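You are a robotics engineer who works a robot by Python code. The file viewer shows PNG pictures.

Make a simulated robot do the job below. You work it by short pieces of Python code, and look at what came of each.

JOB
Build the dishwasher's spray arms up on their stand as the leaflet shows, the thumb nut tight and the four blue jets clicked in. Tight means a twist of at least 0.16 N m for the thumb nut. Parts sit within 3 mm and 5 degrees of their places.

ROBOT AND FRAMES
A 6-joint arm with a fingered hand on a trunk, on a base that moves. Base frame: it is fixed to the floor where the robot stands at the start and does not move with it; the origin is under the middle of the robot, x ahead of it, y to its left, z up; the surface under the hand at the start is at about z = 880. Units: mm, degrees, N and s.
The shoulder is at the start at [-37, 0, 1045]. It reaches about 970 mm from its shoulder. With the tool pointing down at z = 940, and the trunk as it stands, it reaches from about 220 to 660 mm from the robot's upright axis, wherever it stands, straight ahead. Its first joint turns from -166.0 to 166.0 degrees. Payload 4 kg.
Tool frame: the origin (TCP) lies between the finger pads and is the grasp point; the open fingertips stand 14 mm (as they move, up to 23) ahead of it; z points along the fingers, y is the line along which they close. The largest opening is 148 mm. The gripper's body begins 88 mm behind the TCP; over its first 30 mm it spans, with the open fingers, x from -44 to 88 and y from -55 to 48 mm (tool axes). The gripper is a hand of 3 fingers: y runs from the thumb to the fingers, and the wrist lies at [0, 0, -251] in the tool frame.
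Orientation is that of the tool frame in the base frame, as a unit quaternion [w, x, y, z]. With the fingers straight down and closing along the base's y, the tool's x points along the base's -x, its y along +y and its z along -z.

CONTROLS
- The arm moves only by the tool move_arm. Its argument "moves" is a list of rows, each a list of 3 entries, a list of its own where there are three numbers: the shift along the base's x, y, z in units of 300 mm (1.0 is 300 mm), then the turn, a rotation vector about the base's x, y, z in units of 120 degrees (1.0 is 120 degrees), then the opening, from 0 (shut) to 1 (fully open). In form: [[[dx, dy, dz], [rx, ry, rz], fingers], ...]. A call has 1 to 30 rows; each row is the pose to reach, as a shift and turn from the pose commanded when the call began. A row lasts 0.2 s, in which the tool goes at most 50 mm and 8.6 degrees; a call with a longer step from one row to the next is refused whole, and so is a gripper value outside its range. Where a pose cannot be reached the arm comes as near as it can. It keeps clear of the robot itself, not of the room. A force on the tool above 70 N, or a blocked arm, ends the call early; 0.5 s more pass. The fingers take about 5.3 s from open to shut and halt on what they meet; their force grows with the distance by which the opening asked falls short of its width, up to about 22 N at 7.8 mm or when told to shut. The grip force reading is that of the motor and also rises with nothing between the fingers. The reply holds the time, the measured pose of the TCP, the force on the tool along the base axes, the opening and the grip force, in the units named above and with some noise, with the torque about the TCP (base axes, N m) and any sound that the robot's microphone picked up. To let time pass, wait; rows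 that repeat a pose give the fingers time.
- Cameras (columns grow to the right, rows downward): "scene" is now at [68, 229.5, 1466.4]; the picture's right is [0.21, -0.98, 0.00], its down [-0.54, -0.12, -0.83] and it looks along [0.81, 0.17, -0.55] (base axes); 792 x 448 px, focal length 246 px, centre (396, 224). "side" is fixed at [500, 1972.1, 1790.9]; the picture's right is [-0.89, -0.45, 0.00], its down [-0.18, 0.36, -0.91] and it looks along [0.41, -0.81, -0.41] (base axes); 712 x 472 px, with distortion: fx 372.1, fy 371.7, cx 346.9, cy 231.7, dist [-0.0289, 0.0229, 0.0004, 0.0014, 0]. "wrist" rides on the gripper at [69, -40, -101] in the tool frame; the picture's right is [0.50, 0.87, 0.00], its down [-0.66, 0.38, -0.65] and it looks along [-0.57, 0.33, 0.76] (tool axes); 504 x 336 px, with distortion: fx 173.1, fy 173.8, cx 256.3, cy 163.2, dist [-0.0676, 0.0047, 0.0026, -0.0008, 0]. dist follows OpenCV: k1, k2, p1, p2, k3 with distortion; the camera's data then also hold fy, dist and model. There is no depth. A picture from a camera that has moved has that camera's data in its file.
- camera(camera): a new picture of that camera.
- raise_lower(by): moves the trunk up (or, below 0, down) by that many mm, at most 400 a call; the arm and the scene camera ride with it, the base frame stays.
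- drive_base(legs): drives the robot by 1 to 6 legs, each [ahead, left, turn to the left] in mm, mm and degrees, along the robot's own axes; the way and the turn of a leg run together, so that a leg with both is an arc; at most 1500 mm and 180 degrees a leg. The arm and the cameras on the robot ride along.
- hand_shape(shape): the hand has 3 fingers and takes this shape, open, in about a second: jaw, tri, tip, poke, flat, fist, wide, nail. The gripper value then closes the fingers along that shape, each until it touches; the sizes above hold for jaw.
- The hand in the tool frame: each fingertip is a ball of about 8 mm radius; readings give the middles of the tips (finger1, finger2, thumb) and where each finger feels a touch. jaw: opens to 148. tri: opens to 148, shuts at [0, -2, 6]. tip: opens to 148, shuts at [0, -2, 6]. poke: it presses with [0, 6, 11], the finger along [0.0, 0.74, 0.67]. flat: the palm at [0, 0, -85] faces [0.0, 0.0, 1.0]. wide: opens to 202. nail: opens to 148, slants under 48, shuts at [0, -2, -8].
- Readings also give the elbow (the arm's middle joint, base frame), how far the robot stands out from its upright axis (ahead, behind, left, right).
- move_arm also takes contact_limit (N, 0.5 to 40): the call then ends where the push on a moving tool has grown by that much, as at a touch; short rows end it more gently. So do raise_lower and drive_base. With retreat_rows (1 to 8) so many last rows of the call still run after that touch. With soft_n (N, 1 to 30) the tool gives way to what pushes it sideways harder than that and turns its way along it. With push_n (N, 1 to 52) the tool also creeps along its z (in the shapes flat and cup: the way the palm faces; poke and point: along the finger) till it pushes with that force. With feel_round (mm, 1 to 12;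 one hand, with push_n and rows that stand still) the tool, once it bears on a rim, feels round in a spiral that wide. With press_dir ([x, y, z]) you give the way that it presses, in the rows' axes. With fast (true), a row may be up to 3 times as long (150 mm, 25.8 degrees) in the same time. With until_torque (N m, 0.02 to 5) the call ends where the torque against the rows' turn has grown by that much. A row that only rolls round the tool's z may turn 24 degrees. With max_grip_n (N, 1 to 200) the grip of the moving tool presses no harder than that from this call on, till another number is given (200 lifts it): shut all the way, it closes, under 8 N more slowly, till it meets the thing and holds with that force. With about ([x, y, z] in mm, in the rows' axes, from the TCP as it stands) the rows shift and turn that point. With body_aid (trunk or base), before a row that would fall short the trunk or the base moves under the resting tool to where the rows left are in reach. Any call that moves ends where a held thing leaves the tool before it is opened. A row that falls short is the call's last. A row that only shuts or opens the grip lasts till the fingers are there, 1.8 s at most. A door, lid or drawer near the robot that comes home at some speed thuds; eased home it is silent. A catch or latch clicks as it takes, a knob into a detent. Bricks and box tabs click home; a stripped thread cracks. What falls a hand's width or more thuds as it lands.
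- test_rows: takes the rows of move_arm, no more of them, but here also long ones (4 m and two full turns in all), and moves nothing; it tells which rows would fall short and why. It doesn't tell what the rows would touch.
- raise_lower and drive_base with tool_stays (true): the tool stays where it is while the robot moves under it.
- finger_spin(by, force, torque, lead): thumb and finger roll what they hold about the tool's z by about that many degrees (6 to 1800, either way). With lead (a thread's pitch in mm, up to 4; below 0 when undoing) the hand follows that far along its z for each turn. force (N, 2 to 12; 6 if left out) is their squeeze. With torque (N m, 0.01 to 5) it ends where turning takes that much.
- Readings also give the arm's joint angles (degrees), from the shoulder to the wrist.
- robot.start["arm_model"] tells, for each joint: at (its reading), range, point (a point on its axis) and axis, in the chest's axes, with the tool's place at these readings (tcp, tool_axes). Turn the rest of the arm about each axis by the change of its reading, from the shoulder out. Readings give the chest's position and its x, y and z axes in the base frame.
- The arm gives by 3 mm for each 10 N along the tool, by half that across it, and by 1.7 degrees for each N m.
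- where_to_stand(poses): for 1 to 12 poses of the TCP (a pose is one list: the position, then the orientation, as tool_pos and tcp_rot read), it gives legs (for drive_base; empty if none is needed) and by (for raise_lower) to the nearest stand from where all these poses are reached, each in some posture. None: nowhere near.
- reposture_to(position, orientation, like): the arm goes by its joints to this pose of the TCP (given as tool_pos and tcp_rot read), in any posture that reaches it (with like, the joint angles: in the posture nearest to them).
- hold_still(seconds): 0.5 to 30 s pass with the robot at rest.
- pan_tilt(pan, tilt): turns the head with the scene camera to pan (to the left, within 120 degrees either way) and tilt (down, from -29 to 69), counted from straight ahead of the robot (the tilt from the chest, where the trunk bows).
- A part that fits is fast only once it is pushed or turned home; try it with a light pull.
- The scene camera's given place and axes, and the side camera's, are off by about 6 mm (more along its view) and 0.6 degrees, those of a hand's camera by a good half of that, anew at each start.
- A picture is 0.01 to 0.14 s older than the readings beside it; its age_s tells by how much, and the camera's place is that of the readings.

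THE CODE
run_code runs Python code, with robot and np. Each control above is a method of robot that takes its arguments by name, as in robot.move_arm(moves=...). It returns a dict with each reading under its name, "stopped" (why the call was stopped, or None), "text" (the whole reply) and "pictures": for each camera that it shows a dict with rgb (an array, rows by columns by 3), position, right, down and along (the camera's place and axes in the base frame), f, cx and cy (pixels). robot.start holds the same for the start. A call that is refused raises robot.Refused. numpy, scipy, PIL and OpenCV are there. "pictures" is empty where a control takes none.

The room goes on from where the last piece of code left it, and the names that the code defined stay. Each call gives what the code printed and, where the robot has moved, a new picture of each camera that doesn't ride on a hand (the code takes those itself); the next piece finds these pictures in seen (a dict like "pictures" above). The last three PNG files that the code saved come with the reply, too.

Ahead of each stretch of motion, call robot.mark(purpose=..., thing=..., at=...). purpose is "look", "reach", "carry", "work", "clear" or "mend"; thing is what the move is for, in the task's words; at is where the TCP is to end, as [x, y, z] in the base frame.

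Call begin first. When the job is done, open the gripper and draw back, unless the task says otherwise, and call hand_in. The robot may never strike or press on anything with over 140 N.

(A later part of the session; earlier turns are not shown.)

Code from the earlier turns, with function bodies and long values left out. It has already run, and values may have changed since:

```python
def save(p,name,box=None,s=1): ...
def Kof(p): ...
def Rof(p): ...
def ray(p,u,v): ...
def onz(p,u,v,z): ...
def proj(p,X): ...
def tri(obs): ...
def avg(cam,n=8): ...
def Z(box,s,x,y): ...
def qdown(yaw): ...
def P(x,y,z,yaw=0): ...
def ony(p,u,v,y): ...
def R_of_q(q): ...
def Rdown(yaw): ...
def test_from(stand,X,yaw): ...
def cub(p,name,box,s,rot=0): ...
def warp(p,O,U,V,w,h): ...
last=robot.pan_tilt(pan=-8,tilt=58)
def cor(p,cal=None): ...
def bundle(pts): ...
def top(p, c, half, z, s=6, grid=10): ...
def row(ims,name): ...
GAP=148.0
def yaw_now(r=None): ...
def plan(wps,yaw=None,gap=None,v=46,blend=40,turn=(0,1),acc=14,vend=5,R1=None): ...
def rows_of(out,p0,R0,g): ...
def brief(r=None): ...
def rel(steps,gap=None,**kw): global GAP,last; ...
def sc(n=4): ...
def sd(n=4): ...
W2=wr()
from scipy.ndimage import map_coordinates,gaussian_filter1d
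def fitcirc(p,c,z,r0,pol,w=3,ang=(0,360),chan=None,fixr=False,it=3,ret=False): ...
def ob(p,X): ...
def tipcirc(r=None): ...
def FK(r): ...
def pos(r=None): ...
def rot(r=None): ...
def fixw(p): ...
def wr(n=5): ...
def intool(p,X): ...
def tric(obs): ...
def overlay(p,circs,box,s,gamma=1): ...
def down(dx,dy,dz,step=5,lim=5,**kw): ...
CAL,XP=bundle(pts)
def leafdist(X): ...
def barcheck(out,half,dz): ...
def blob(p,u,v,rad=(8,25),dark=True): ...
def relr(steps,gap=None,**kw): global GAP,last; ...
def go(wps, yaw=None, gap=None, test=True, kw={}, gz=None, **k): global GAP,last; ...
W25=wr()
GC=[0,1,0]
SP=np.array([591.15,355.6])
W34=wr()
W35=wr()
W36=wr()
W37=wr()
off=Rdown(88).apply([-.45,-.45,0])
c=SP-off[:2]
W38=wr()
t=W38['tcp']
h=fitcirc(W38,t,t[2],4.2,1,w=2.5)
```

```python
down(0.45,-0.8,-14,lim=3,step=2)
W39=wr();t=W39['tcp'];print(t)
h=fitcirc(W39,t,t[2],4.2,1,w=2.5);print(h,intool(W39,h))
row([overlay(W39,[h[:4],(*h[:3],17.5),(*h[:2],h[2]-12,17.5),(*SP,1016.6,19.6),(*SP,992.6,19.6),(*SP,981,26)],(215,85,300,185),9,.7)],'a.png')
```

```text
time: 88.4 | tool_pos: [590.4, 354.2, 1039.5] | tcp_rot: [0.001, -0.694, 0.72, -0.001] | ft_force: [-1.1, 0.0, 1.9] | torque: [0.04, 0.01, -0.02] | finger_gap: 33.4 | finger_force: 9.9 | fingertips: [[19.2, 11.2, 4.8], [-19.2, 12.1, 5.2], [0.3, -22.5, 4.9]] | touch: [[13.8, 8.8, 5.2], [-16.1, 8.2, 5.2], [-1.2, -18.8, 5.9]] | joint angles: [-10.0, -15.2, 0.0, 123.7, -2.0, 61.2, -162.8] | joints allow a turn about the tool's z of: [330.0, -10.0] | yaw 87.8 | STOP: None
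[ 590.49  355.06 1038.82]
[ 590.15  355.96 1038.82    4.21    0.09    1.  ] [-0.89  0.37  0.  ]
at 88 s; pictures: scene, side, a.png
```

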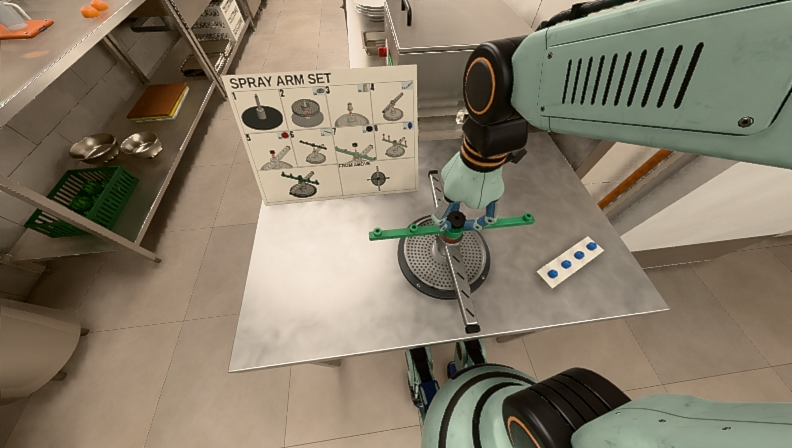

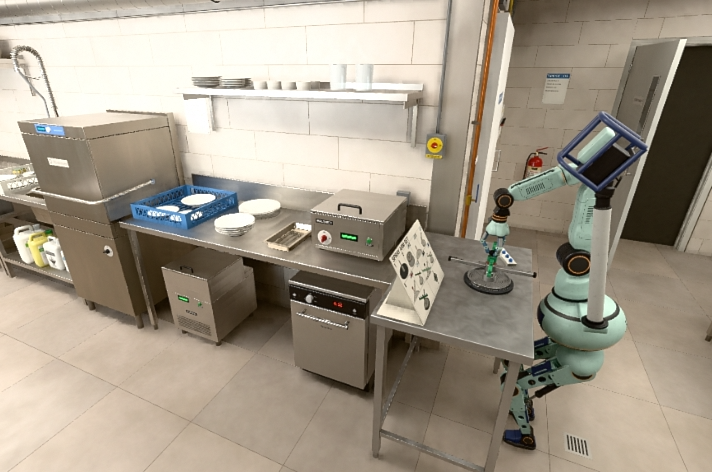

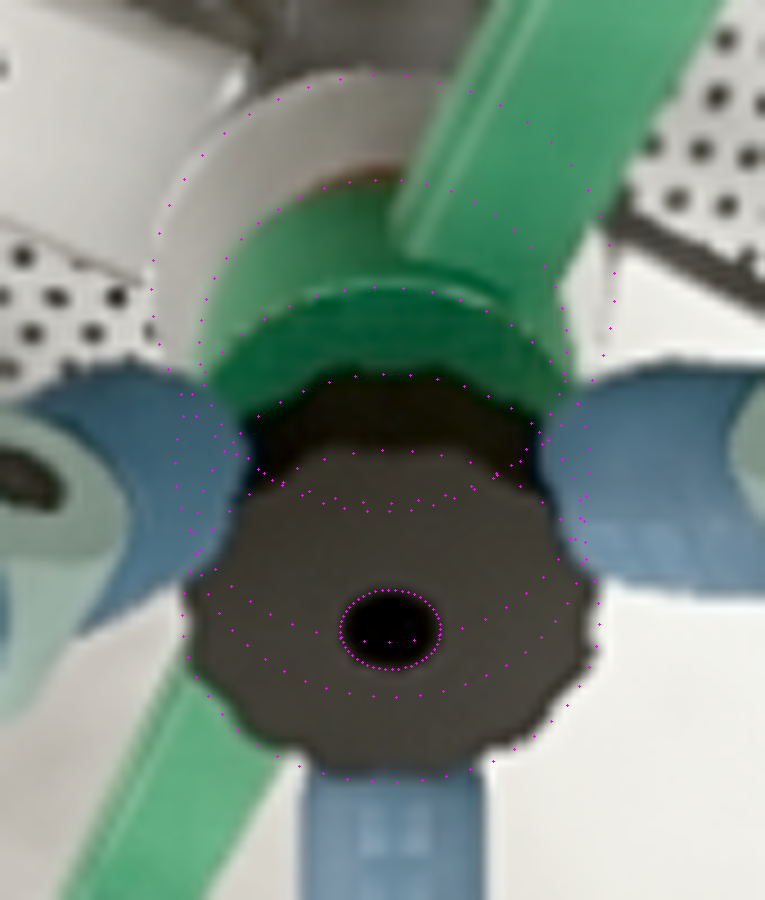

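```python
robot.mark(purpose='work',thing='thumb nut',at=[591,355,1035])
def turn(deg,step=20,dz=0,**kw):
    n=int(np.ceil(abs(deg)/step))
    return rel([[0,0,dz*(i+1)/n,deg*(i+1)/n] for i in range(n)],**kw)
turn(-325,step=20.4,push_n=3,until_torque=0.12)
W40=wr();t=W40['tcp'];print(t)
h=fitcirc(W40,t,t[2],4.2,1,w=2.5);print(h,intool(W40,h))
save(W40,'a.png',None,3)
```

```text
time: 92.1 | tool_pos: [591.8, 355.8, 1038.0] | tcp_rot: [-0.001, 0.879, -0.477, 0.0] | ft_force: [-2.2, 0.3, 2.9] | torque: [-0.01, 0.02, 0.02] | finger_gap: 33.4 | finger_force: 10.1 | fingertips: [[20.6, 11.2, 5.6], [-19.2, 12.1, 5.2], [0.3, -22.5, 4.9]] | touch: [[13.8, 8.7, 4.7], [-14.4, 8.4, 5.2], [-0.6, -16.9, 4.9]] | joint angles: [-10.0, -15.1, 0.0, 123.7, -2.1, 61.1, 162.2] | joints allow a turn about the tool's z of: [10.0, -330.0] | yaw -237.1 | STOP: None
[ 591.19  354.88 1038.25]
[ 590.02  355.37 1038.25    4.29    0.1     1.  ] [-1.05  0.71 -0.  ]
at 92 s; pictures: scene, side, a.png
```

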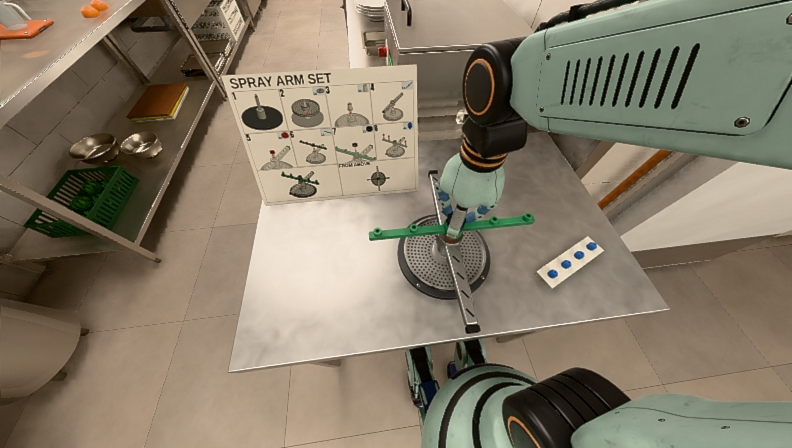

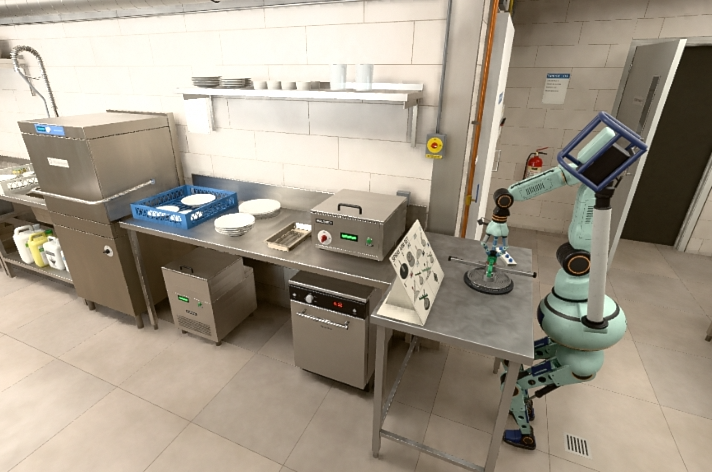

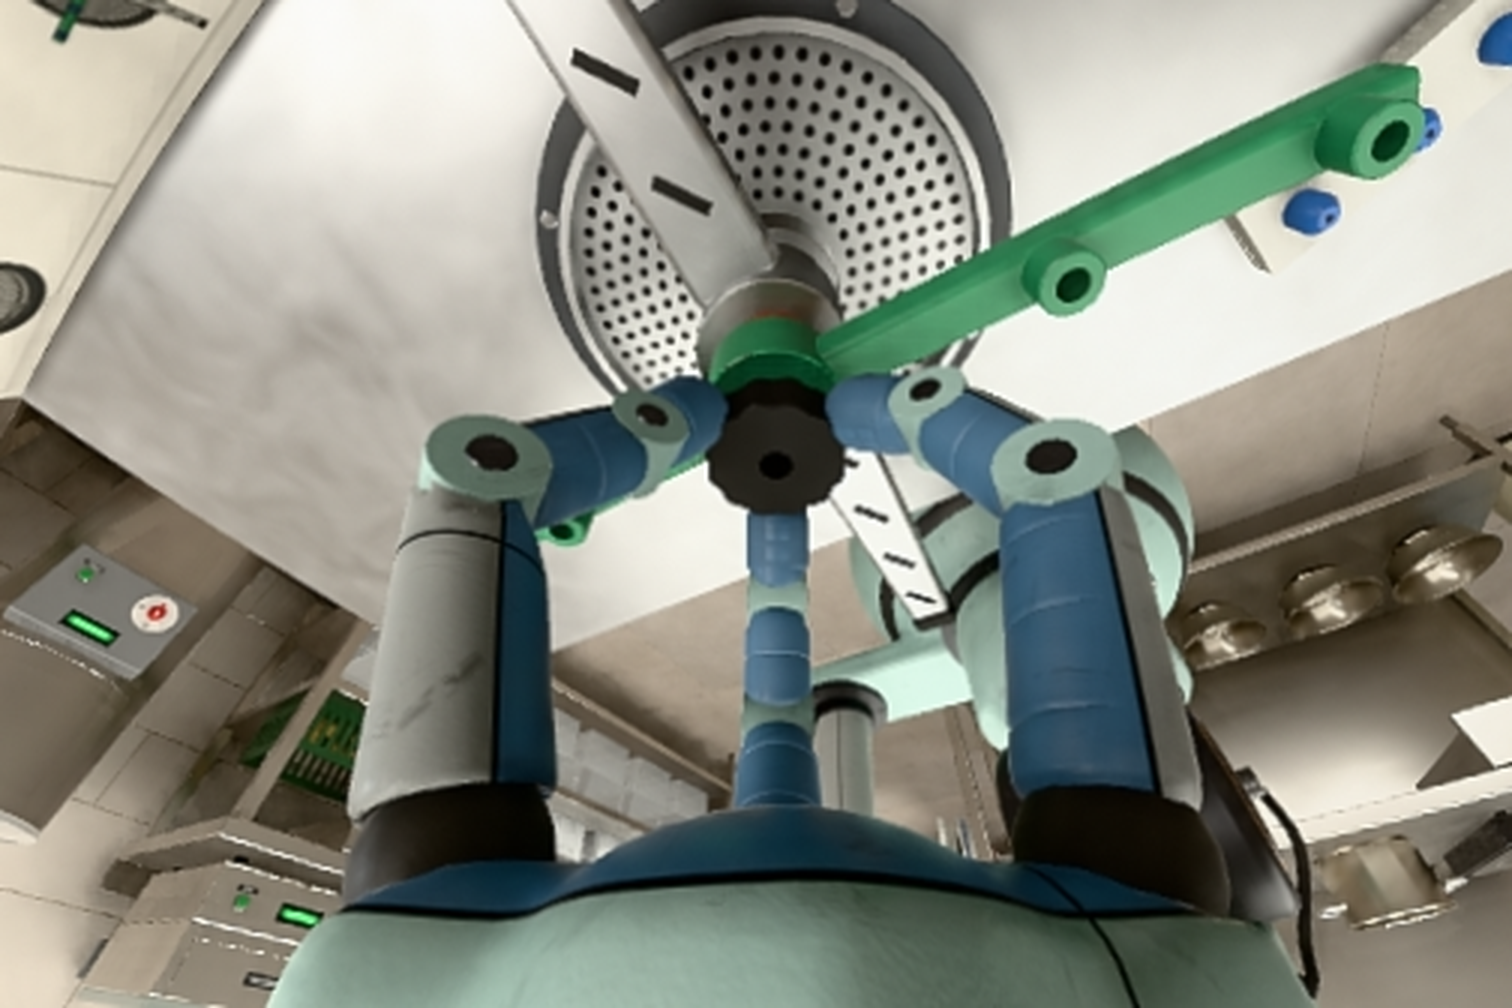

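```python
def rewind(deg=325,d=(0,0,0),grip=10):
    global last,GAP
    n=int(np.ceil(deg/23.5));rows=[[[0,0,0],[0,0,0],44/148]]
    rows+=[[[float(a)*(i+1)/n/300 for a in d],[0,0,deg*(i+1)/n/120],44/148] for i in range(n)]
    rows+=[[rows[-1][0],rows[-1][1],0.0]]
    GAP=0;last=robot.move_arm(moves=rows,max_grip_n=grip);brief();return last
def nutinfo():
    p=wr();t=p['tcp'];h=fitcirc(p,t,t[2],4.2,1,w=2.5)
    q=cor(p);d=h[:3]-q['position'];k=(np.array([590.7,355.6])-q['position'][:2])@d[:2]/(d[:2]@d[:2])
    print('tcp',t,'hole',h,'in tool',intool(p,h),'top on the axis',q['position']+k*d);return p
rewind(d=(-0.4,0.3,0.3))
W41=nutinfo()
turn(-325,step=20.4,push_n=3,until_torque=0.12)
W42=nutinfo();save(W42,'a.png',None,3)
```

```text
time: 97.4 | tool_pos: [592.3, 355.9, 1037.5] | tcp_rot: [0.0, -0.695, 0.719, -0.001] | ft_force: [0.2, -0.6, -0.1] | torque: [0.02, 0.01, 0.01] | finger_gap: 31.0 | finger_force: 7.3 | fingertips: [[20.0, 11.3, 5.5], [-21.0, 12.2, 5.9], [-0.2, -21.9, 6.2]] | touch: [[14.5, 8.9, 6.5], [-15.6, 10.2, 6.0], [-1.1, -17.4, 6.1]] | joint angles: [-10.1, -15.0, 0.0, 123.8, -2.2, 61.0, -162.8] | joints allow a turn about the tool's z of: [330.0, -10.0] | yaw 88.0 | STOP: None
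tcp [ 591.25  355.06 1037.04] hole [ 589.83  356.39 1037.04    4.21    0.02    1.  ] in tool [-1.28  1.47 -0.  ] top on the axis [ 590.37  355.42 1038.47]
time: 101.1 | tool_pos: [591.6, 355.2, 1035.4] | tcp_rot: [-0.003, 0.879, -0.478, -0.001] | ft_force: [0.2, 0.9, 3.4] | torque: [0.0, 0.04, 0.05] | finger_gap: 30.7 | finger_force: 10.1 | fingertips: [[20.0, 11.3, 5.5], [-21.2, 10.9, 6.4], [0.1, -22.7, 4.3]] | touch: [[14.8, 8.9, 6.1], [-15.3, 9.6, 6.4], [-0.4, -18.2, 4.9]] | joint angles: [-9.8, -14.9, 0.0, 124.0, -1.8, 60.6, 161.7] | joints allow a turn about the tool's z of: [10.0, -330.0] | yaw -237.0 | STOP: None
tcp [ 591.33  354.83 1035.33] hole [ 588.85  355.52 1035.33    4.24    0.1     1.  ] in tool [-1.93  1.7   0.  ] top on the axis [ 590.31  354.8  1037.38]
at 101 s; pictures: scene, side, a.png
```

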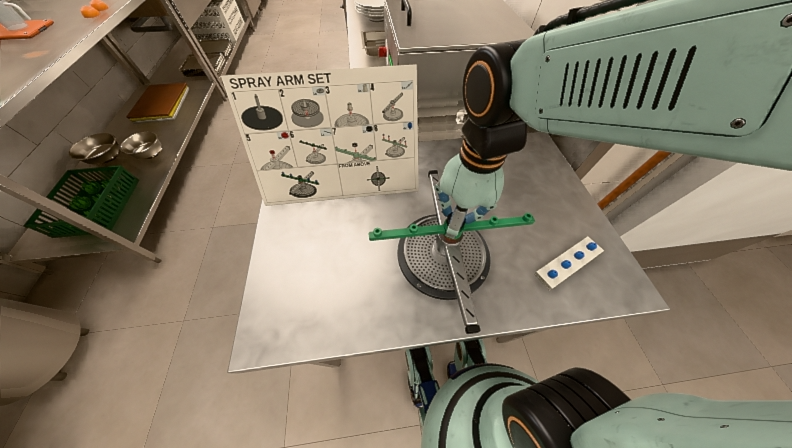

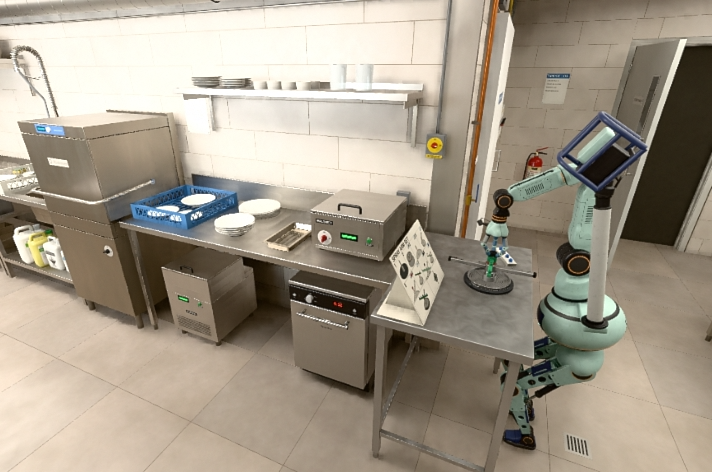

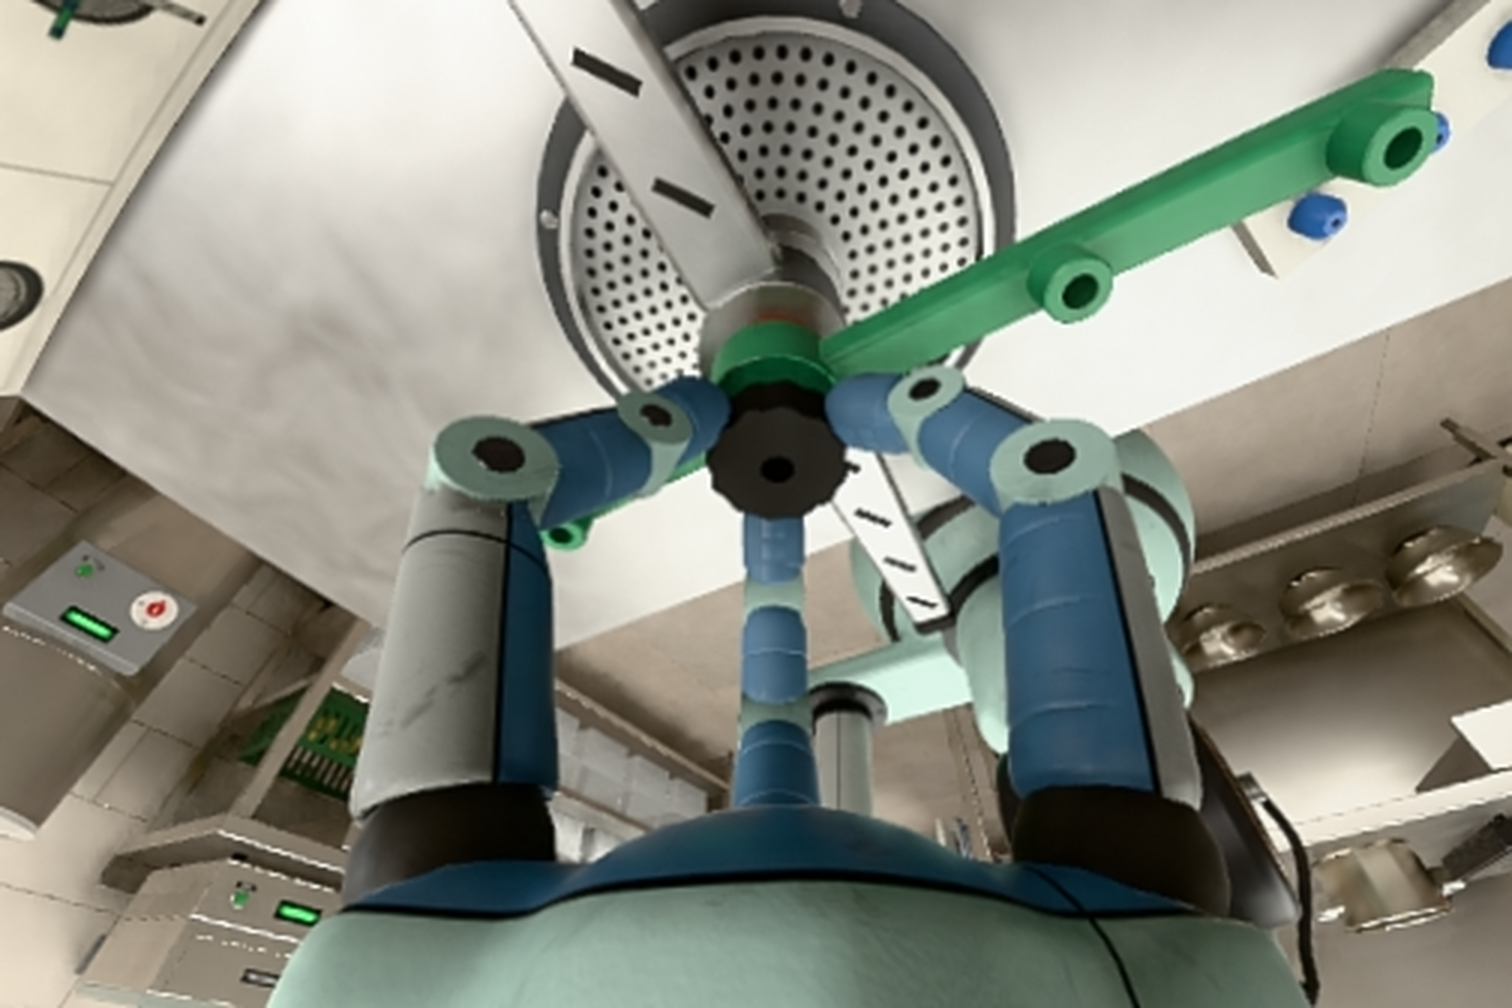

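```python
rewind(d=(-0.4,0.3,2.4),grip=8)
W43=nutinfo()
turn(-325,step=16.3,push_n=2,until_torque=0.12)
W44=nutinfo();save(W44,'a.png',None,3)
```

```text
time: 106.2 | tool_pos: [588.8, 355.1, 1035.7] | tcp_rot: [0.0, -0.695, 0.719, 0.0] | ft_force: [0.3, 0.4, -0.6] | torque: [0.03, 0.01, 0.02] | finger_gap: 31.3 | finger_force: 5.5 | fingertips: [[20.0, 11.3, 5.5], [-19.9, 12.3, 6.0], [-0.1, -22.9, 5.4]] | touch: [[15.3, 9.1, 6.5], [-15.2, 8.8, 6.4], [-0.8, -18.4, 6.0]] | joint angles: [-10.0, -15.1, 0.0, 123.9, -2.0, 61.0, -163.0] | joints allow a turn about the tool's z of: [330.0, -10.0] | yaw 88.0 | STOP: None
tcp [ 590.19  355.08 1037.04] hole [ 589.9   355.63 1037.04    4.25    0.09    1.  ] in tool [-0.54  0.3   0.  ] top on the axis [ 590.1   355.27 1037.57]
time: 110.7 | tool_pos: [591.0, 354.7, 1033.9] | tcp_rot: [-0.001, 0.878, -0.478, -0.001] | ft_force: [-0.3, -0.2, 2.1] | torque: [0.0, 0.0, 0.07] | finger_gap: 31.6 | finger_force: 8.2 | fingertips: [[20.3, 11.2, 5.6], [-20.3, 10.8, 6.1], [-0.1, -22.9, 5.4]] | touch: [[15.0, 9.3, 5.6], [-14.8, 9.0, 6.6], [0.3, -18.2, 6.2]] | joint angles: [-9.8, -15.0, 0.0, 124.1, -1.7, 60.6, 161.8] | joints allow a turn about the tool's z of: [10.0, -330.0] | yaw -237.1 | STOP: None
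tcp [ 590.5   355.31 1034.98] hole [ 589.36  355.86 1034.98    4.29    0.1     1.  ] in tool [-1.08  0.66  0.  ] top on the axis [ 590.53  355.27 1036.65]
at 111 s; pictures: scene, side, a.png
```

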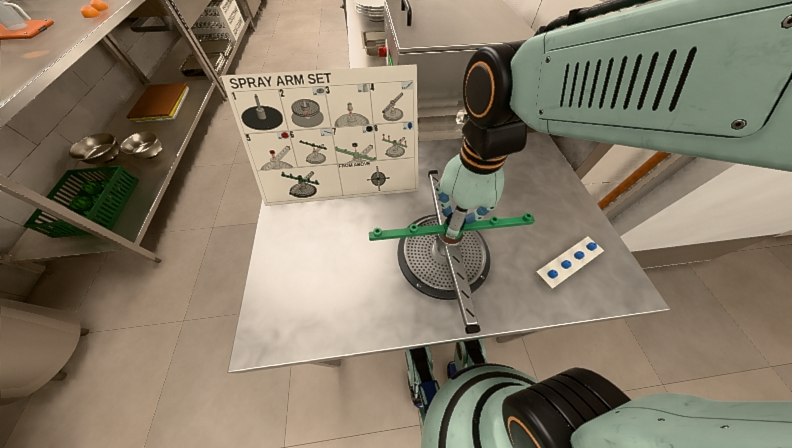

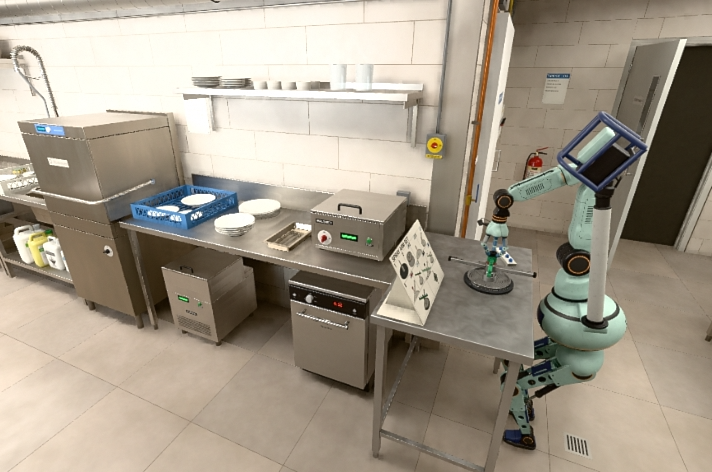

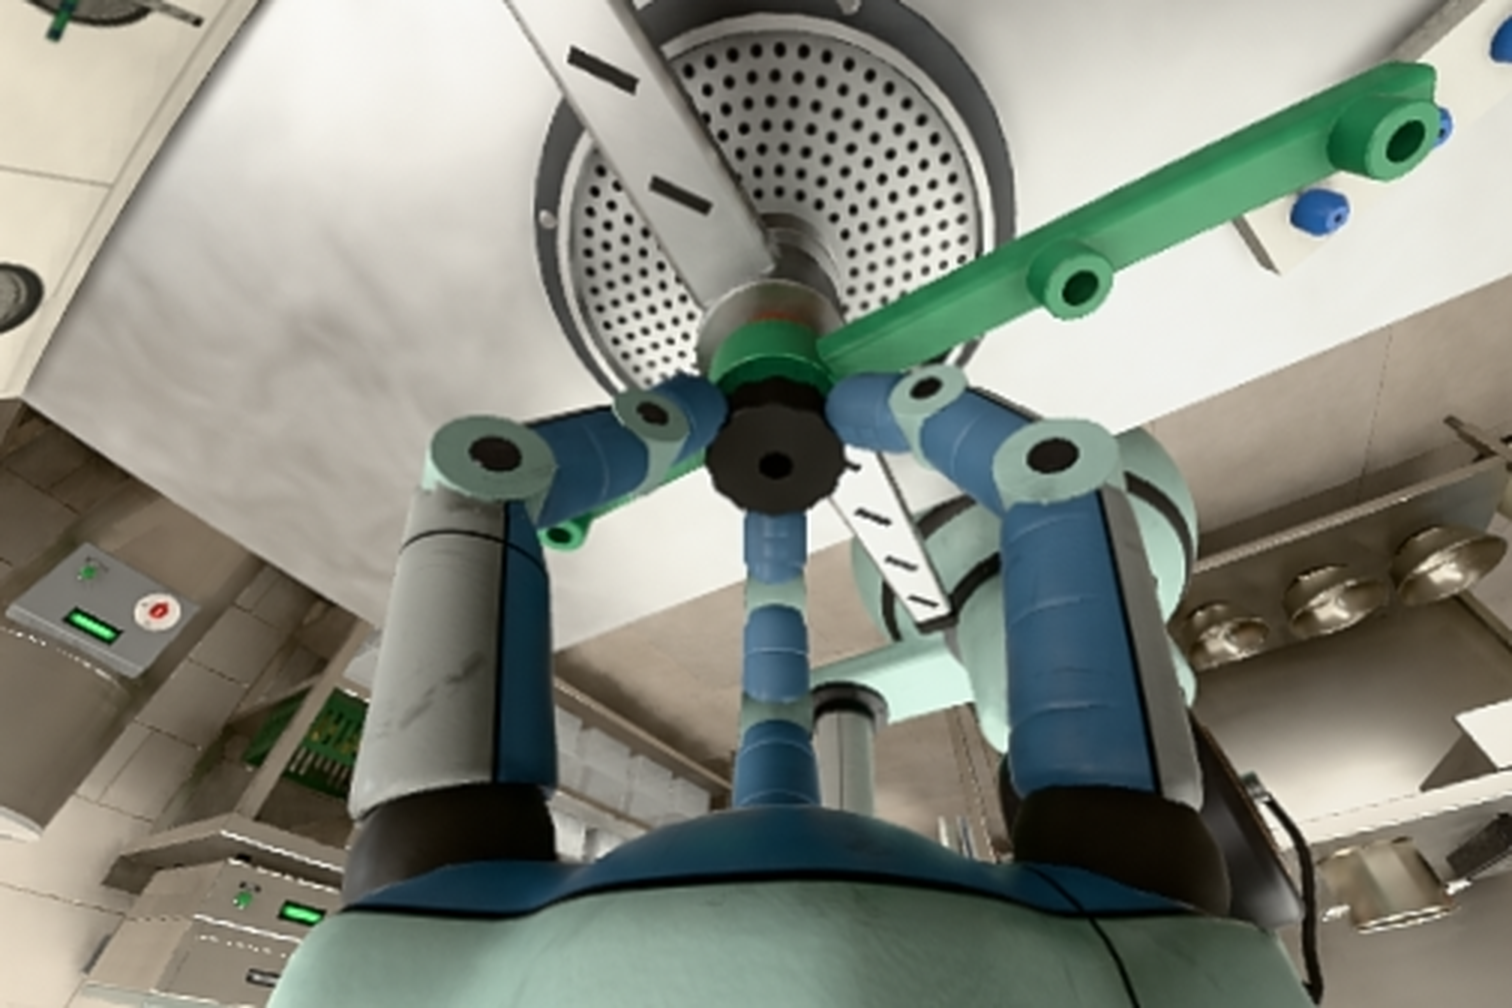

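```python
rewind(d=(0,0,1.4),grip=10)
W45=nutinfo()
turn(-325,step=10.9,push_n=2,until_torque=0.13)
W46=nutinfo();save(W46,'a.png',None,3)
```

```text
time: 115.9 | tool_pos: [591.2, 354.1, 1035.3] | tcp_rot: [0.001, -0.694, 0.72, -0.002] | ft_force: [-1.0, -0.2, -0.2] | torque: [0.0, -0.04, -0.02] | finger_gap: 33.5 | finger_force: 7.3 | fingertips: [[20.3, 11.2, 5.6], [-20.5, 12.3, 5.1], [0.8, -24.6, 5.4]] | touch: [[14.2, 8.4, 4.8], [-16.2, 8.2, 4.8], [-1.7, -18.2, 5.0]] | joint angles: [-10.2, -15.2, 0.0, 124.2, -2.2, 60.6, -162.6] | joints allow a turn about the tool's z of: [330.0, -10.0] | yaw 87.9 | STOP: None
tcp [ 590.08  355.23 1035.85] hole [ 590.42  356.07 1035.85    4.22    0.09    1.  ] in tool [-0.85 -0.32  0.  ] top on the axis [ 590.68  355.59 1036.56]
time: 122.4 | tool_pos: [590.3, 354.0, 1033.8] | tcp_rot: [0.0, 0.878, -0.478, 0.001] | ft_force: [0.9, -1.0, 3.5] | torque: [0.01, -0.03, 0.03] | finger_gap: 34.3 | finger_force: 10.0 | fingertips: [[18.5, 10.4, 5.2], [-20.5, 12.3, 5.1], [-0.3, -23.6, 4.8]] | touch: [[14.3, 9.1, 5.3], [-15.4, 8.4, 5.1], [-0.6, -18.6, 5.3]] | joint angles: [-10.1, -15.0, 0.0, 124.4, -2.2, 60.3, 162.4] | joints allow a turn about the tool's z of: [10.0, -330.0] | yaw -237.2 | STOP: None
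tcp [ 590.08  354.6  1033.79] hole [ 588.86  355.66 1033.79    4.29    0.1     1.  ] in tool [-1.55  0.45 -0.  ] top on the axis [ 590.35  354.9  1035.94]
at 122 s; pictures: scene, side, a.png
```

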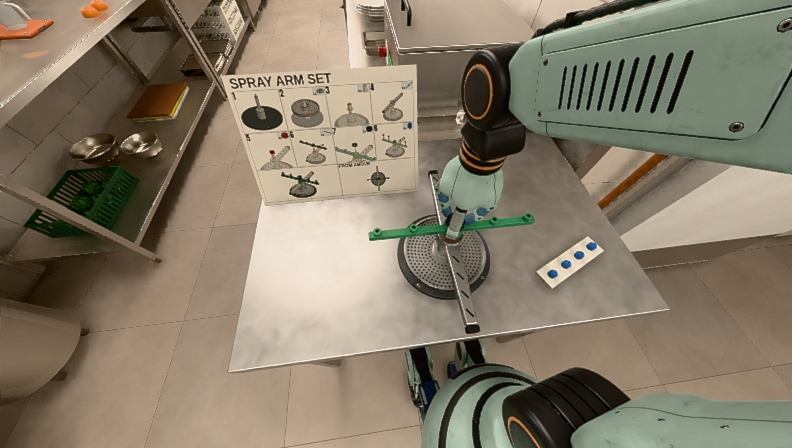

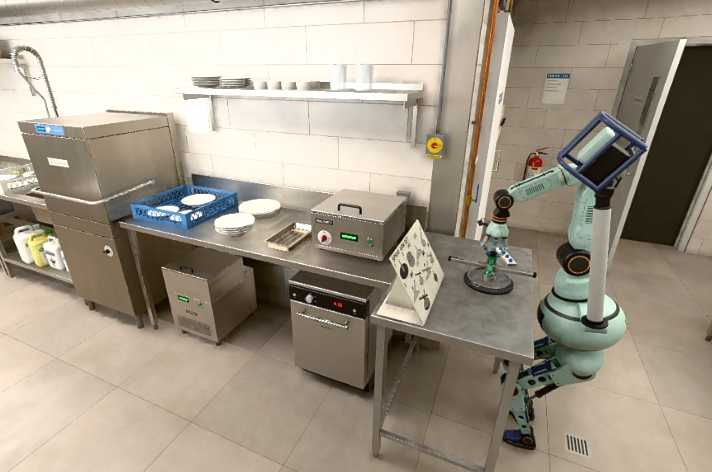

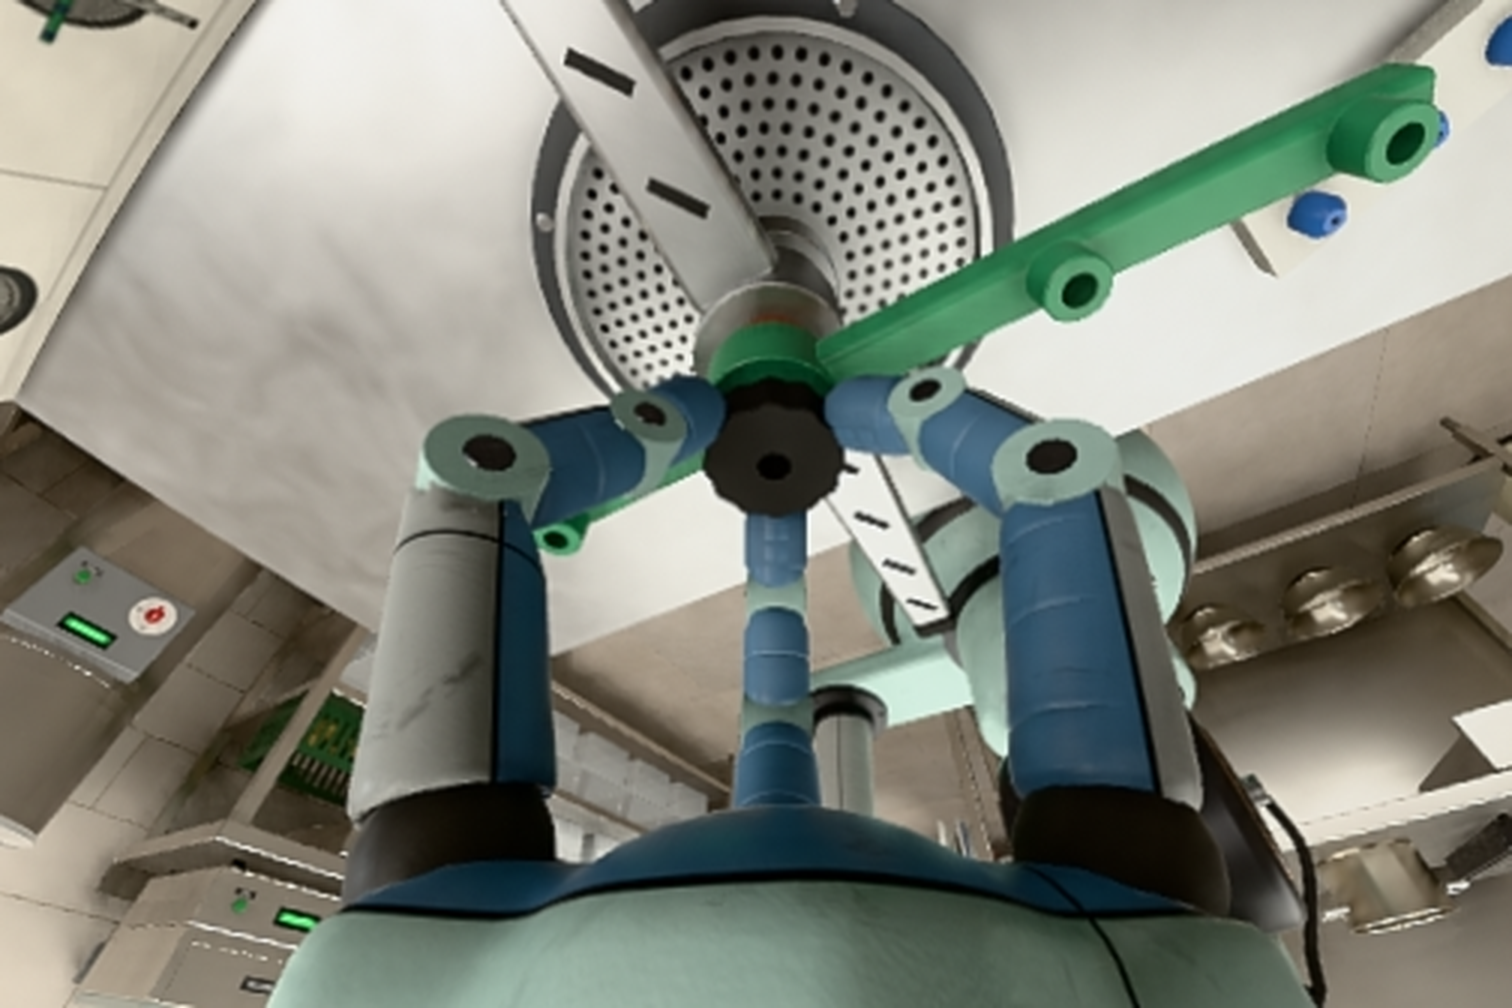

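```python
rewind(d=(0.2,0.2,1.8),grip=10)
W47=nutinfo()
turn(-325,step=10.9,push_n=2,until_torque=0.13)
W48=nutinfo();save(W48,'a.png',None,3)
```

```text
time: 127.7 | tool_pos: [590.0, 355.6, 1034.2] | tcp_rot: [0.0, -0.695, 0.719, -0.001] | ft_force: [-0.2, 0.4, 0.2] | torque: [0.02, -0.02, -0.03] | finger_gap: 33.2 | finger_force: 7.2 | fingertips: [[20.1, 10.5, 5.1], [-20.5, 12.3, 5.1], [0.2, -24.5, 4.5]] | touch: [[14.8, 8.7, 4.5], [-14.8, 8.4, 4.5], [-1.1, -18.1, 5.1]] | joint angles: [-10.1, -15.0, 0.0, 124.2, -2.1, 60.5, -162.9] | joints allow a turn about the tool's z of: [330.0, -10.0] | yaw 88.1 | STOP: None
tcp [ 589.98  355.26 1034.61] hole [ 590.01  355.75 1034.61    4.24    0.01    1.  ] in tool [-0.49 -0.01  0.  ] top on the axis [ 590.23  355.34 1035.21]
time: 131.1 | tool_pos: [590.3, 355.2, 1033.2] | tcp_rot: [0.001, 0.44, 0.898, -0.001] | ft_force: [-0.6, 0.1, 0.7] | torque: [0.01, -0.02, 0.14] | finger_gap: 33.1 | finger_force: 9.8 | fingertips: [[20.2, 10.8, 5.2], [-18.6, 14.3, 4.7], [0.2, -22.8, 4.7]] | touch: [[14.6, 9.1, 4.7], [-14.1, 10.8, 5.2], [0.3, -17.1, 4.9]] | joint angles: [-10.2, -14.9, 0.0, 124.2, -2.3, 60.4, -22.5] | joints allow a turn about the tool's z of: [190.0, -150.0] | stopped in row 14: the torque grew by the amount asked; the commanded pose is now the measured one | yaw -52.1 | STOP: stopped in row 14: the torque grew by the amount asked; the commanded pose is now the measured one
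tcp [ 590.6   355.37 1034.07] hole [ 592.08  354.78 1034.07    4.22    0.09    1.  ] in tool [-1.38  0.8   0.01] top on the axis [ 590.6   355.36 1036.08]
at 131 s; pictures: scene, side, a.png
```

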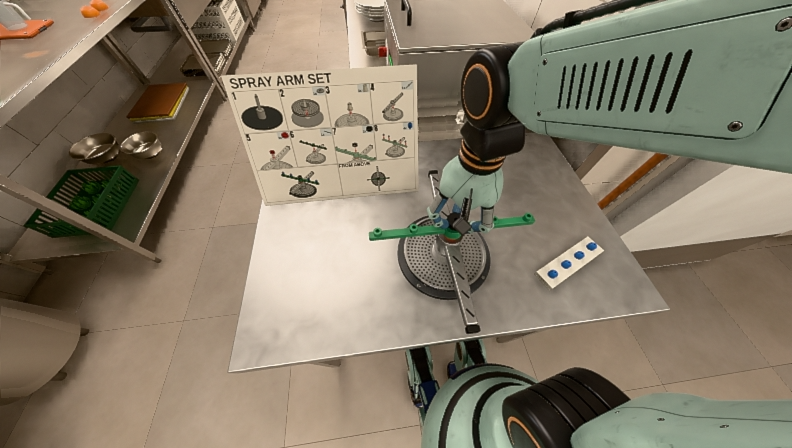

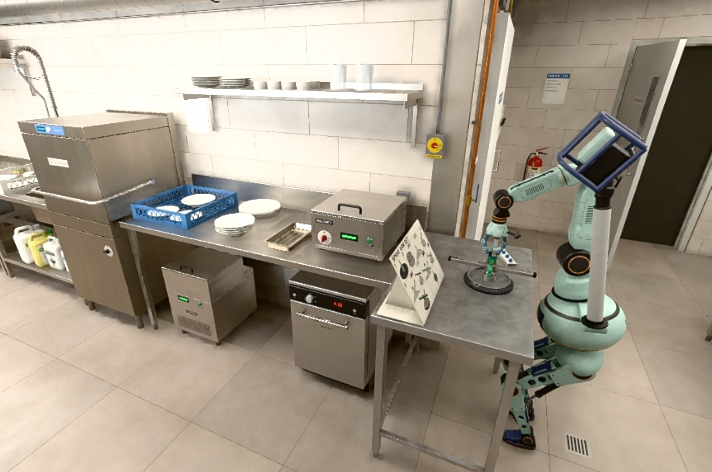

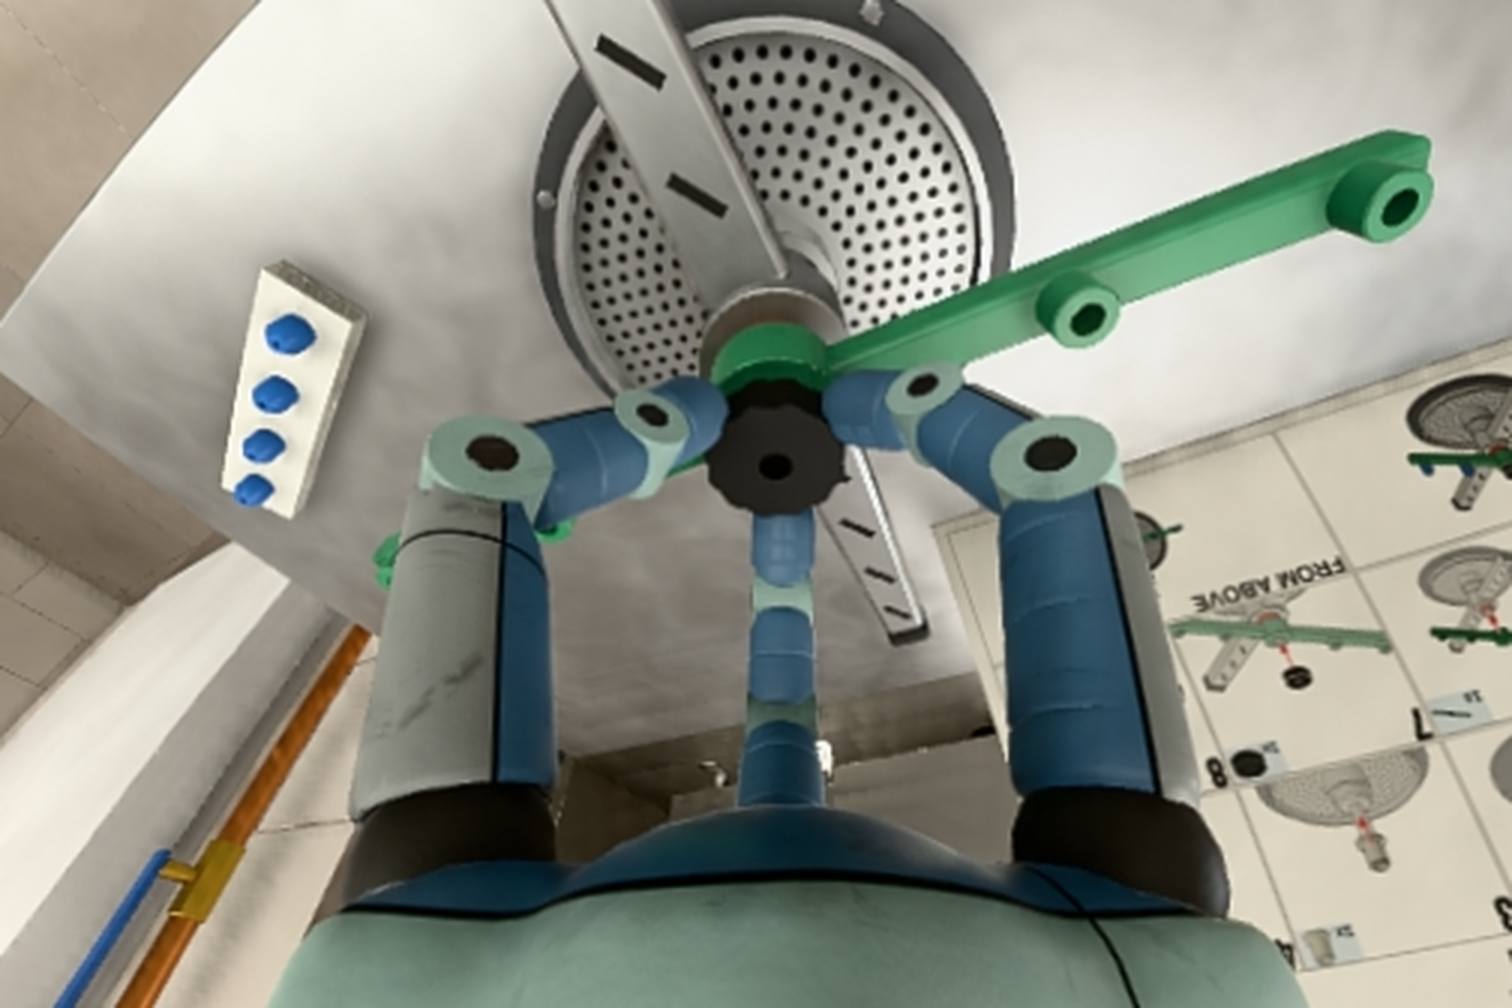

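```python
turn(-40,step=2,until_torque=0.10,max_grip_n=16)
W49=nutinfo()
row([overlay(p,[],(215,100,300,185),8,.6) for p in (W48,W49)],'a.png')
```

```text
time: 132.3 | tool_pos: [590.0, 355.5, 1033.0] | tcp_rot: [0.002, 0.465, 0.885, -0.001] | ft_force: [-0.3, 0.3, -1.2] | torque: [0.02, 0.0, 0.25] | finger_gap: 33.3 | finger_force: 15.7 | fingertips: [[19.4, 10.1, 5.2], [-20.4, 12.8, 4.3], [-0.2, -22.0, 5.0]] | touch: [[15.1, 8.9, 4.9], [-15.0, 10.5, 4.5], [-0.2, -17.2, 5.2]] | joint angles: [-10.3, -14.9, 0.0, 124.4, -2.3, 60.3, -19.1] | joints allow a turn about the tool's z of: [190.0, -150.0] | stopped in row 3: the torque grew by the amount asked; the commanded pose is now the measured one | yaw -55.4 | STOP: stopped in row 3: the torque grew by the amount asked; the commanded pose is now the measured one
tcp [ 589.74  355.66 1033.15] hole [ 591.69  354.63 1033.15    4.27    0.09    1.  ] in tool [-1.96  1.02  0.  ] top on the axis [ 590.51  355.18 1034.81]
at 132 s; pictures: scene, side, a.png
```

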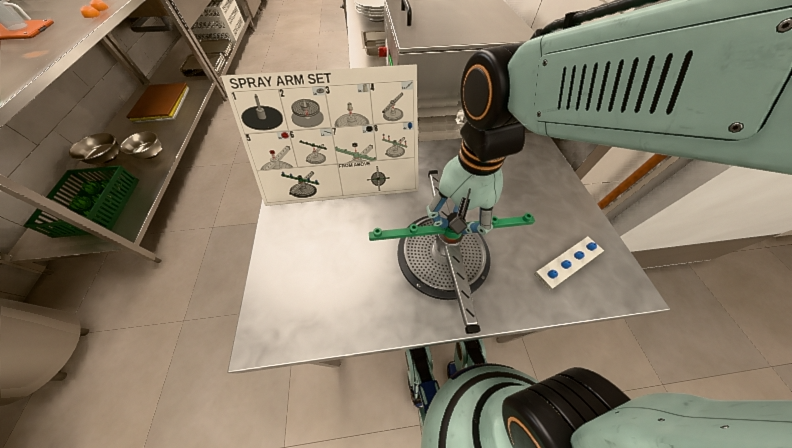

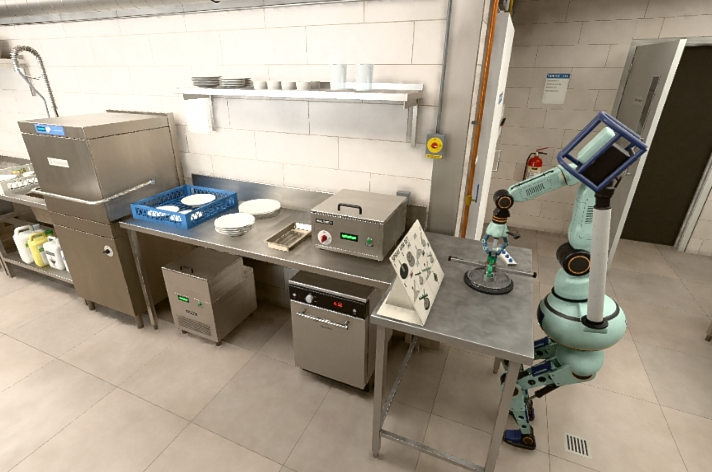

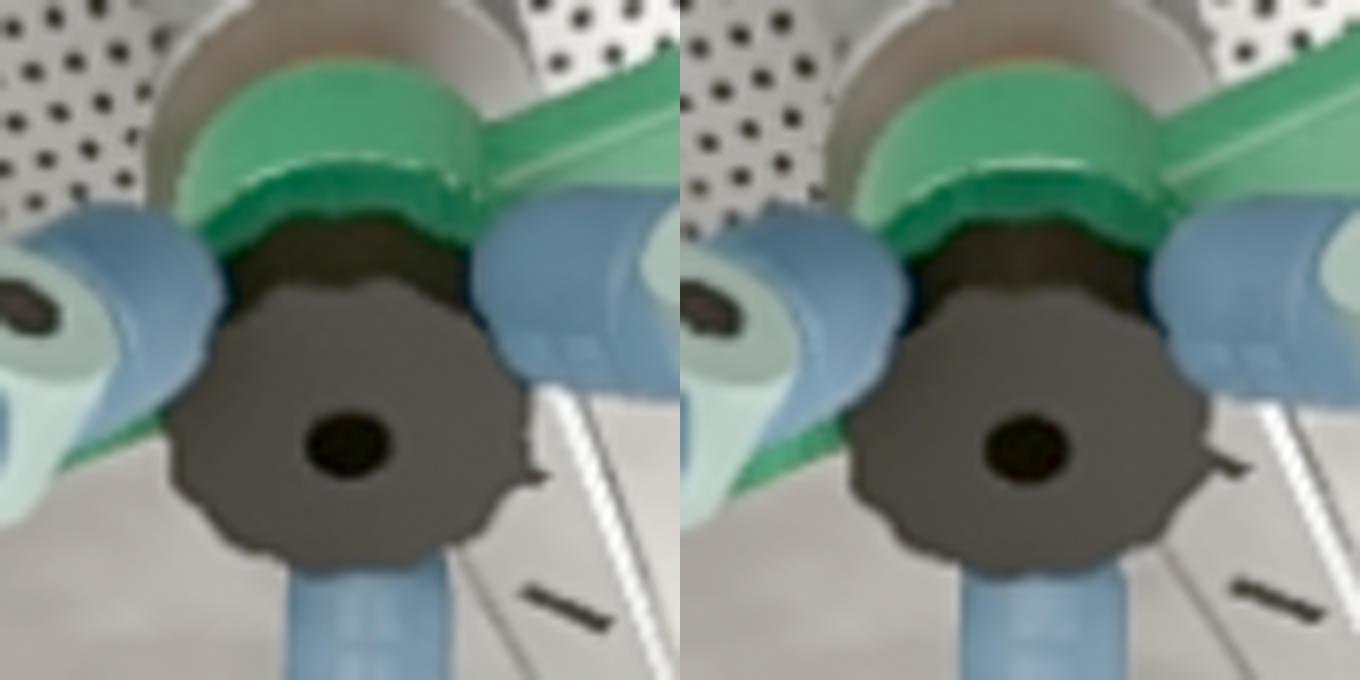

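```python
last=robot.hold_still(seconds=0.5);brief()
def nutang(p):
    t=p['tcp'];h=fitcirc(p,t,1035,4.2,1,w=2.5);a=top(p,h,25,1035,10,0).astype(float).mean(2)
    th=np.radians(np.arange(-75,75,1.)+30+yaw_now(p['r']));v=map_coordinates(a,[250-173*np.cos(th),250-173*np.sin(th)],order=1)
    v-=gaussian_filter1d(v,12);return np.degrees(np.angle(-(v*np.exp(12j*th)).sum()))/12
print(nutang(W48),nutang(W49))
row([overlay(W48,[],(65,80,135,180),10),overlay(W44,[],(400,0,470,100),10)],'a.png')
row([top(p,(530,100),50,908,6) for p in (W48,W44)],'b.png')
def sockets(p,ang=93.3,ds=(-150,-80,80,150),z=1021.6):
    for d in ds:
        c=SP+d*np.array([np.cos(np.radians(ang)),np.sin(np.radians(ang))])
        try:
            f=fitcirc(p,c,z,4.1,1,w=3,chan=GC);v=(f[:2]-SP)*np.sign(d);print(d,f,np.linalg.norm(v).round(1),np.degrees(np.arctan2(v[1],v[0])).round(2))
        except Exception as e: print(d,'-')
sockets(W46,ds=(-150,-80));sockets(W48,ds=(80,150));sockets(W49,ds=(80,150));sockets(W47,ds=(-80,80,150))
```

```text
time: 132.8 | tool_pos: [589.9, 355.6, 1032.9] | tcp_rot: [0.001, 0.465, 0.885, -0.002] | ft_force: [-0.6, 0.1, 0.0] | mean force: [0.1, 0.23, -0.24] | torque: [-0.04, 0.01, 0.23] | finger_gap: 33.3 | finger_force: 16.3 | fingertips: [[19.3, 10.2, 4.3], [-20.4, 12.8, 4.3], [-0.2, -22.0, 5.0]] | touch: [[13.7, 9.0, 4.5], [-15.3, 11.6, 4.0], [0.6, -16.9, 5.4]] | joint angles: [-10.3, -14.9, 0.0, 124.4, -2.3, 60.3, -19.1] | yaw -55.4 | STOP: None
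-3.6133772360546286 -7.285098508464354
-150 [ 597.51  204.73 1021.6     4.07    0.01    1.  ] 151.0 92.41
-80 [ 594.06  274.97 1021.6     4.06    0.      1.  ] 80.7 92.07
80 [ 587.65  435.93 1021.6     4.02    0.01    1.  ] 80.4 92.49
150 [ 584.12  506.21 1021.6     4.04    0.01    1.  ] 150.8 92.67
80 [ 586.48  435.63 1021.6     3.99    0.09    1.  ] 80.2 93.34
150 [ 582.91  505.47 1021.6     4.      0.      1.  ] 150.1 93.15
-80 [ 594.42  275.25 1021.6     4.05    0.01    1.  ] 80.4 92.33
80 [ 586.52  436.13 1021.6     3.8     0.1     1.  ] 80.7 93.29
150 [ 583.23  507.11 1021.6     3.74    0.11    1.  ] 151.7 92.99
at 133 s; pictures: scene, side, a.png, b.png
```

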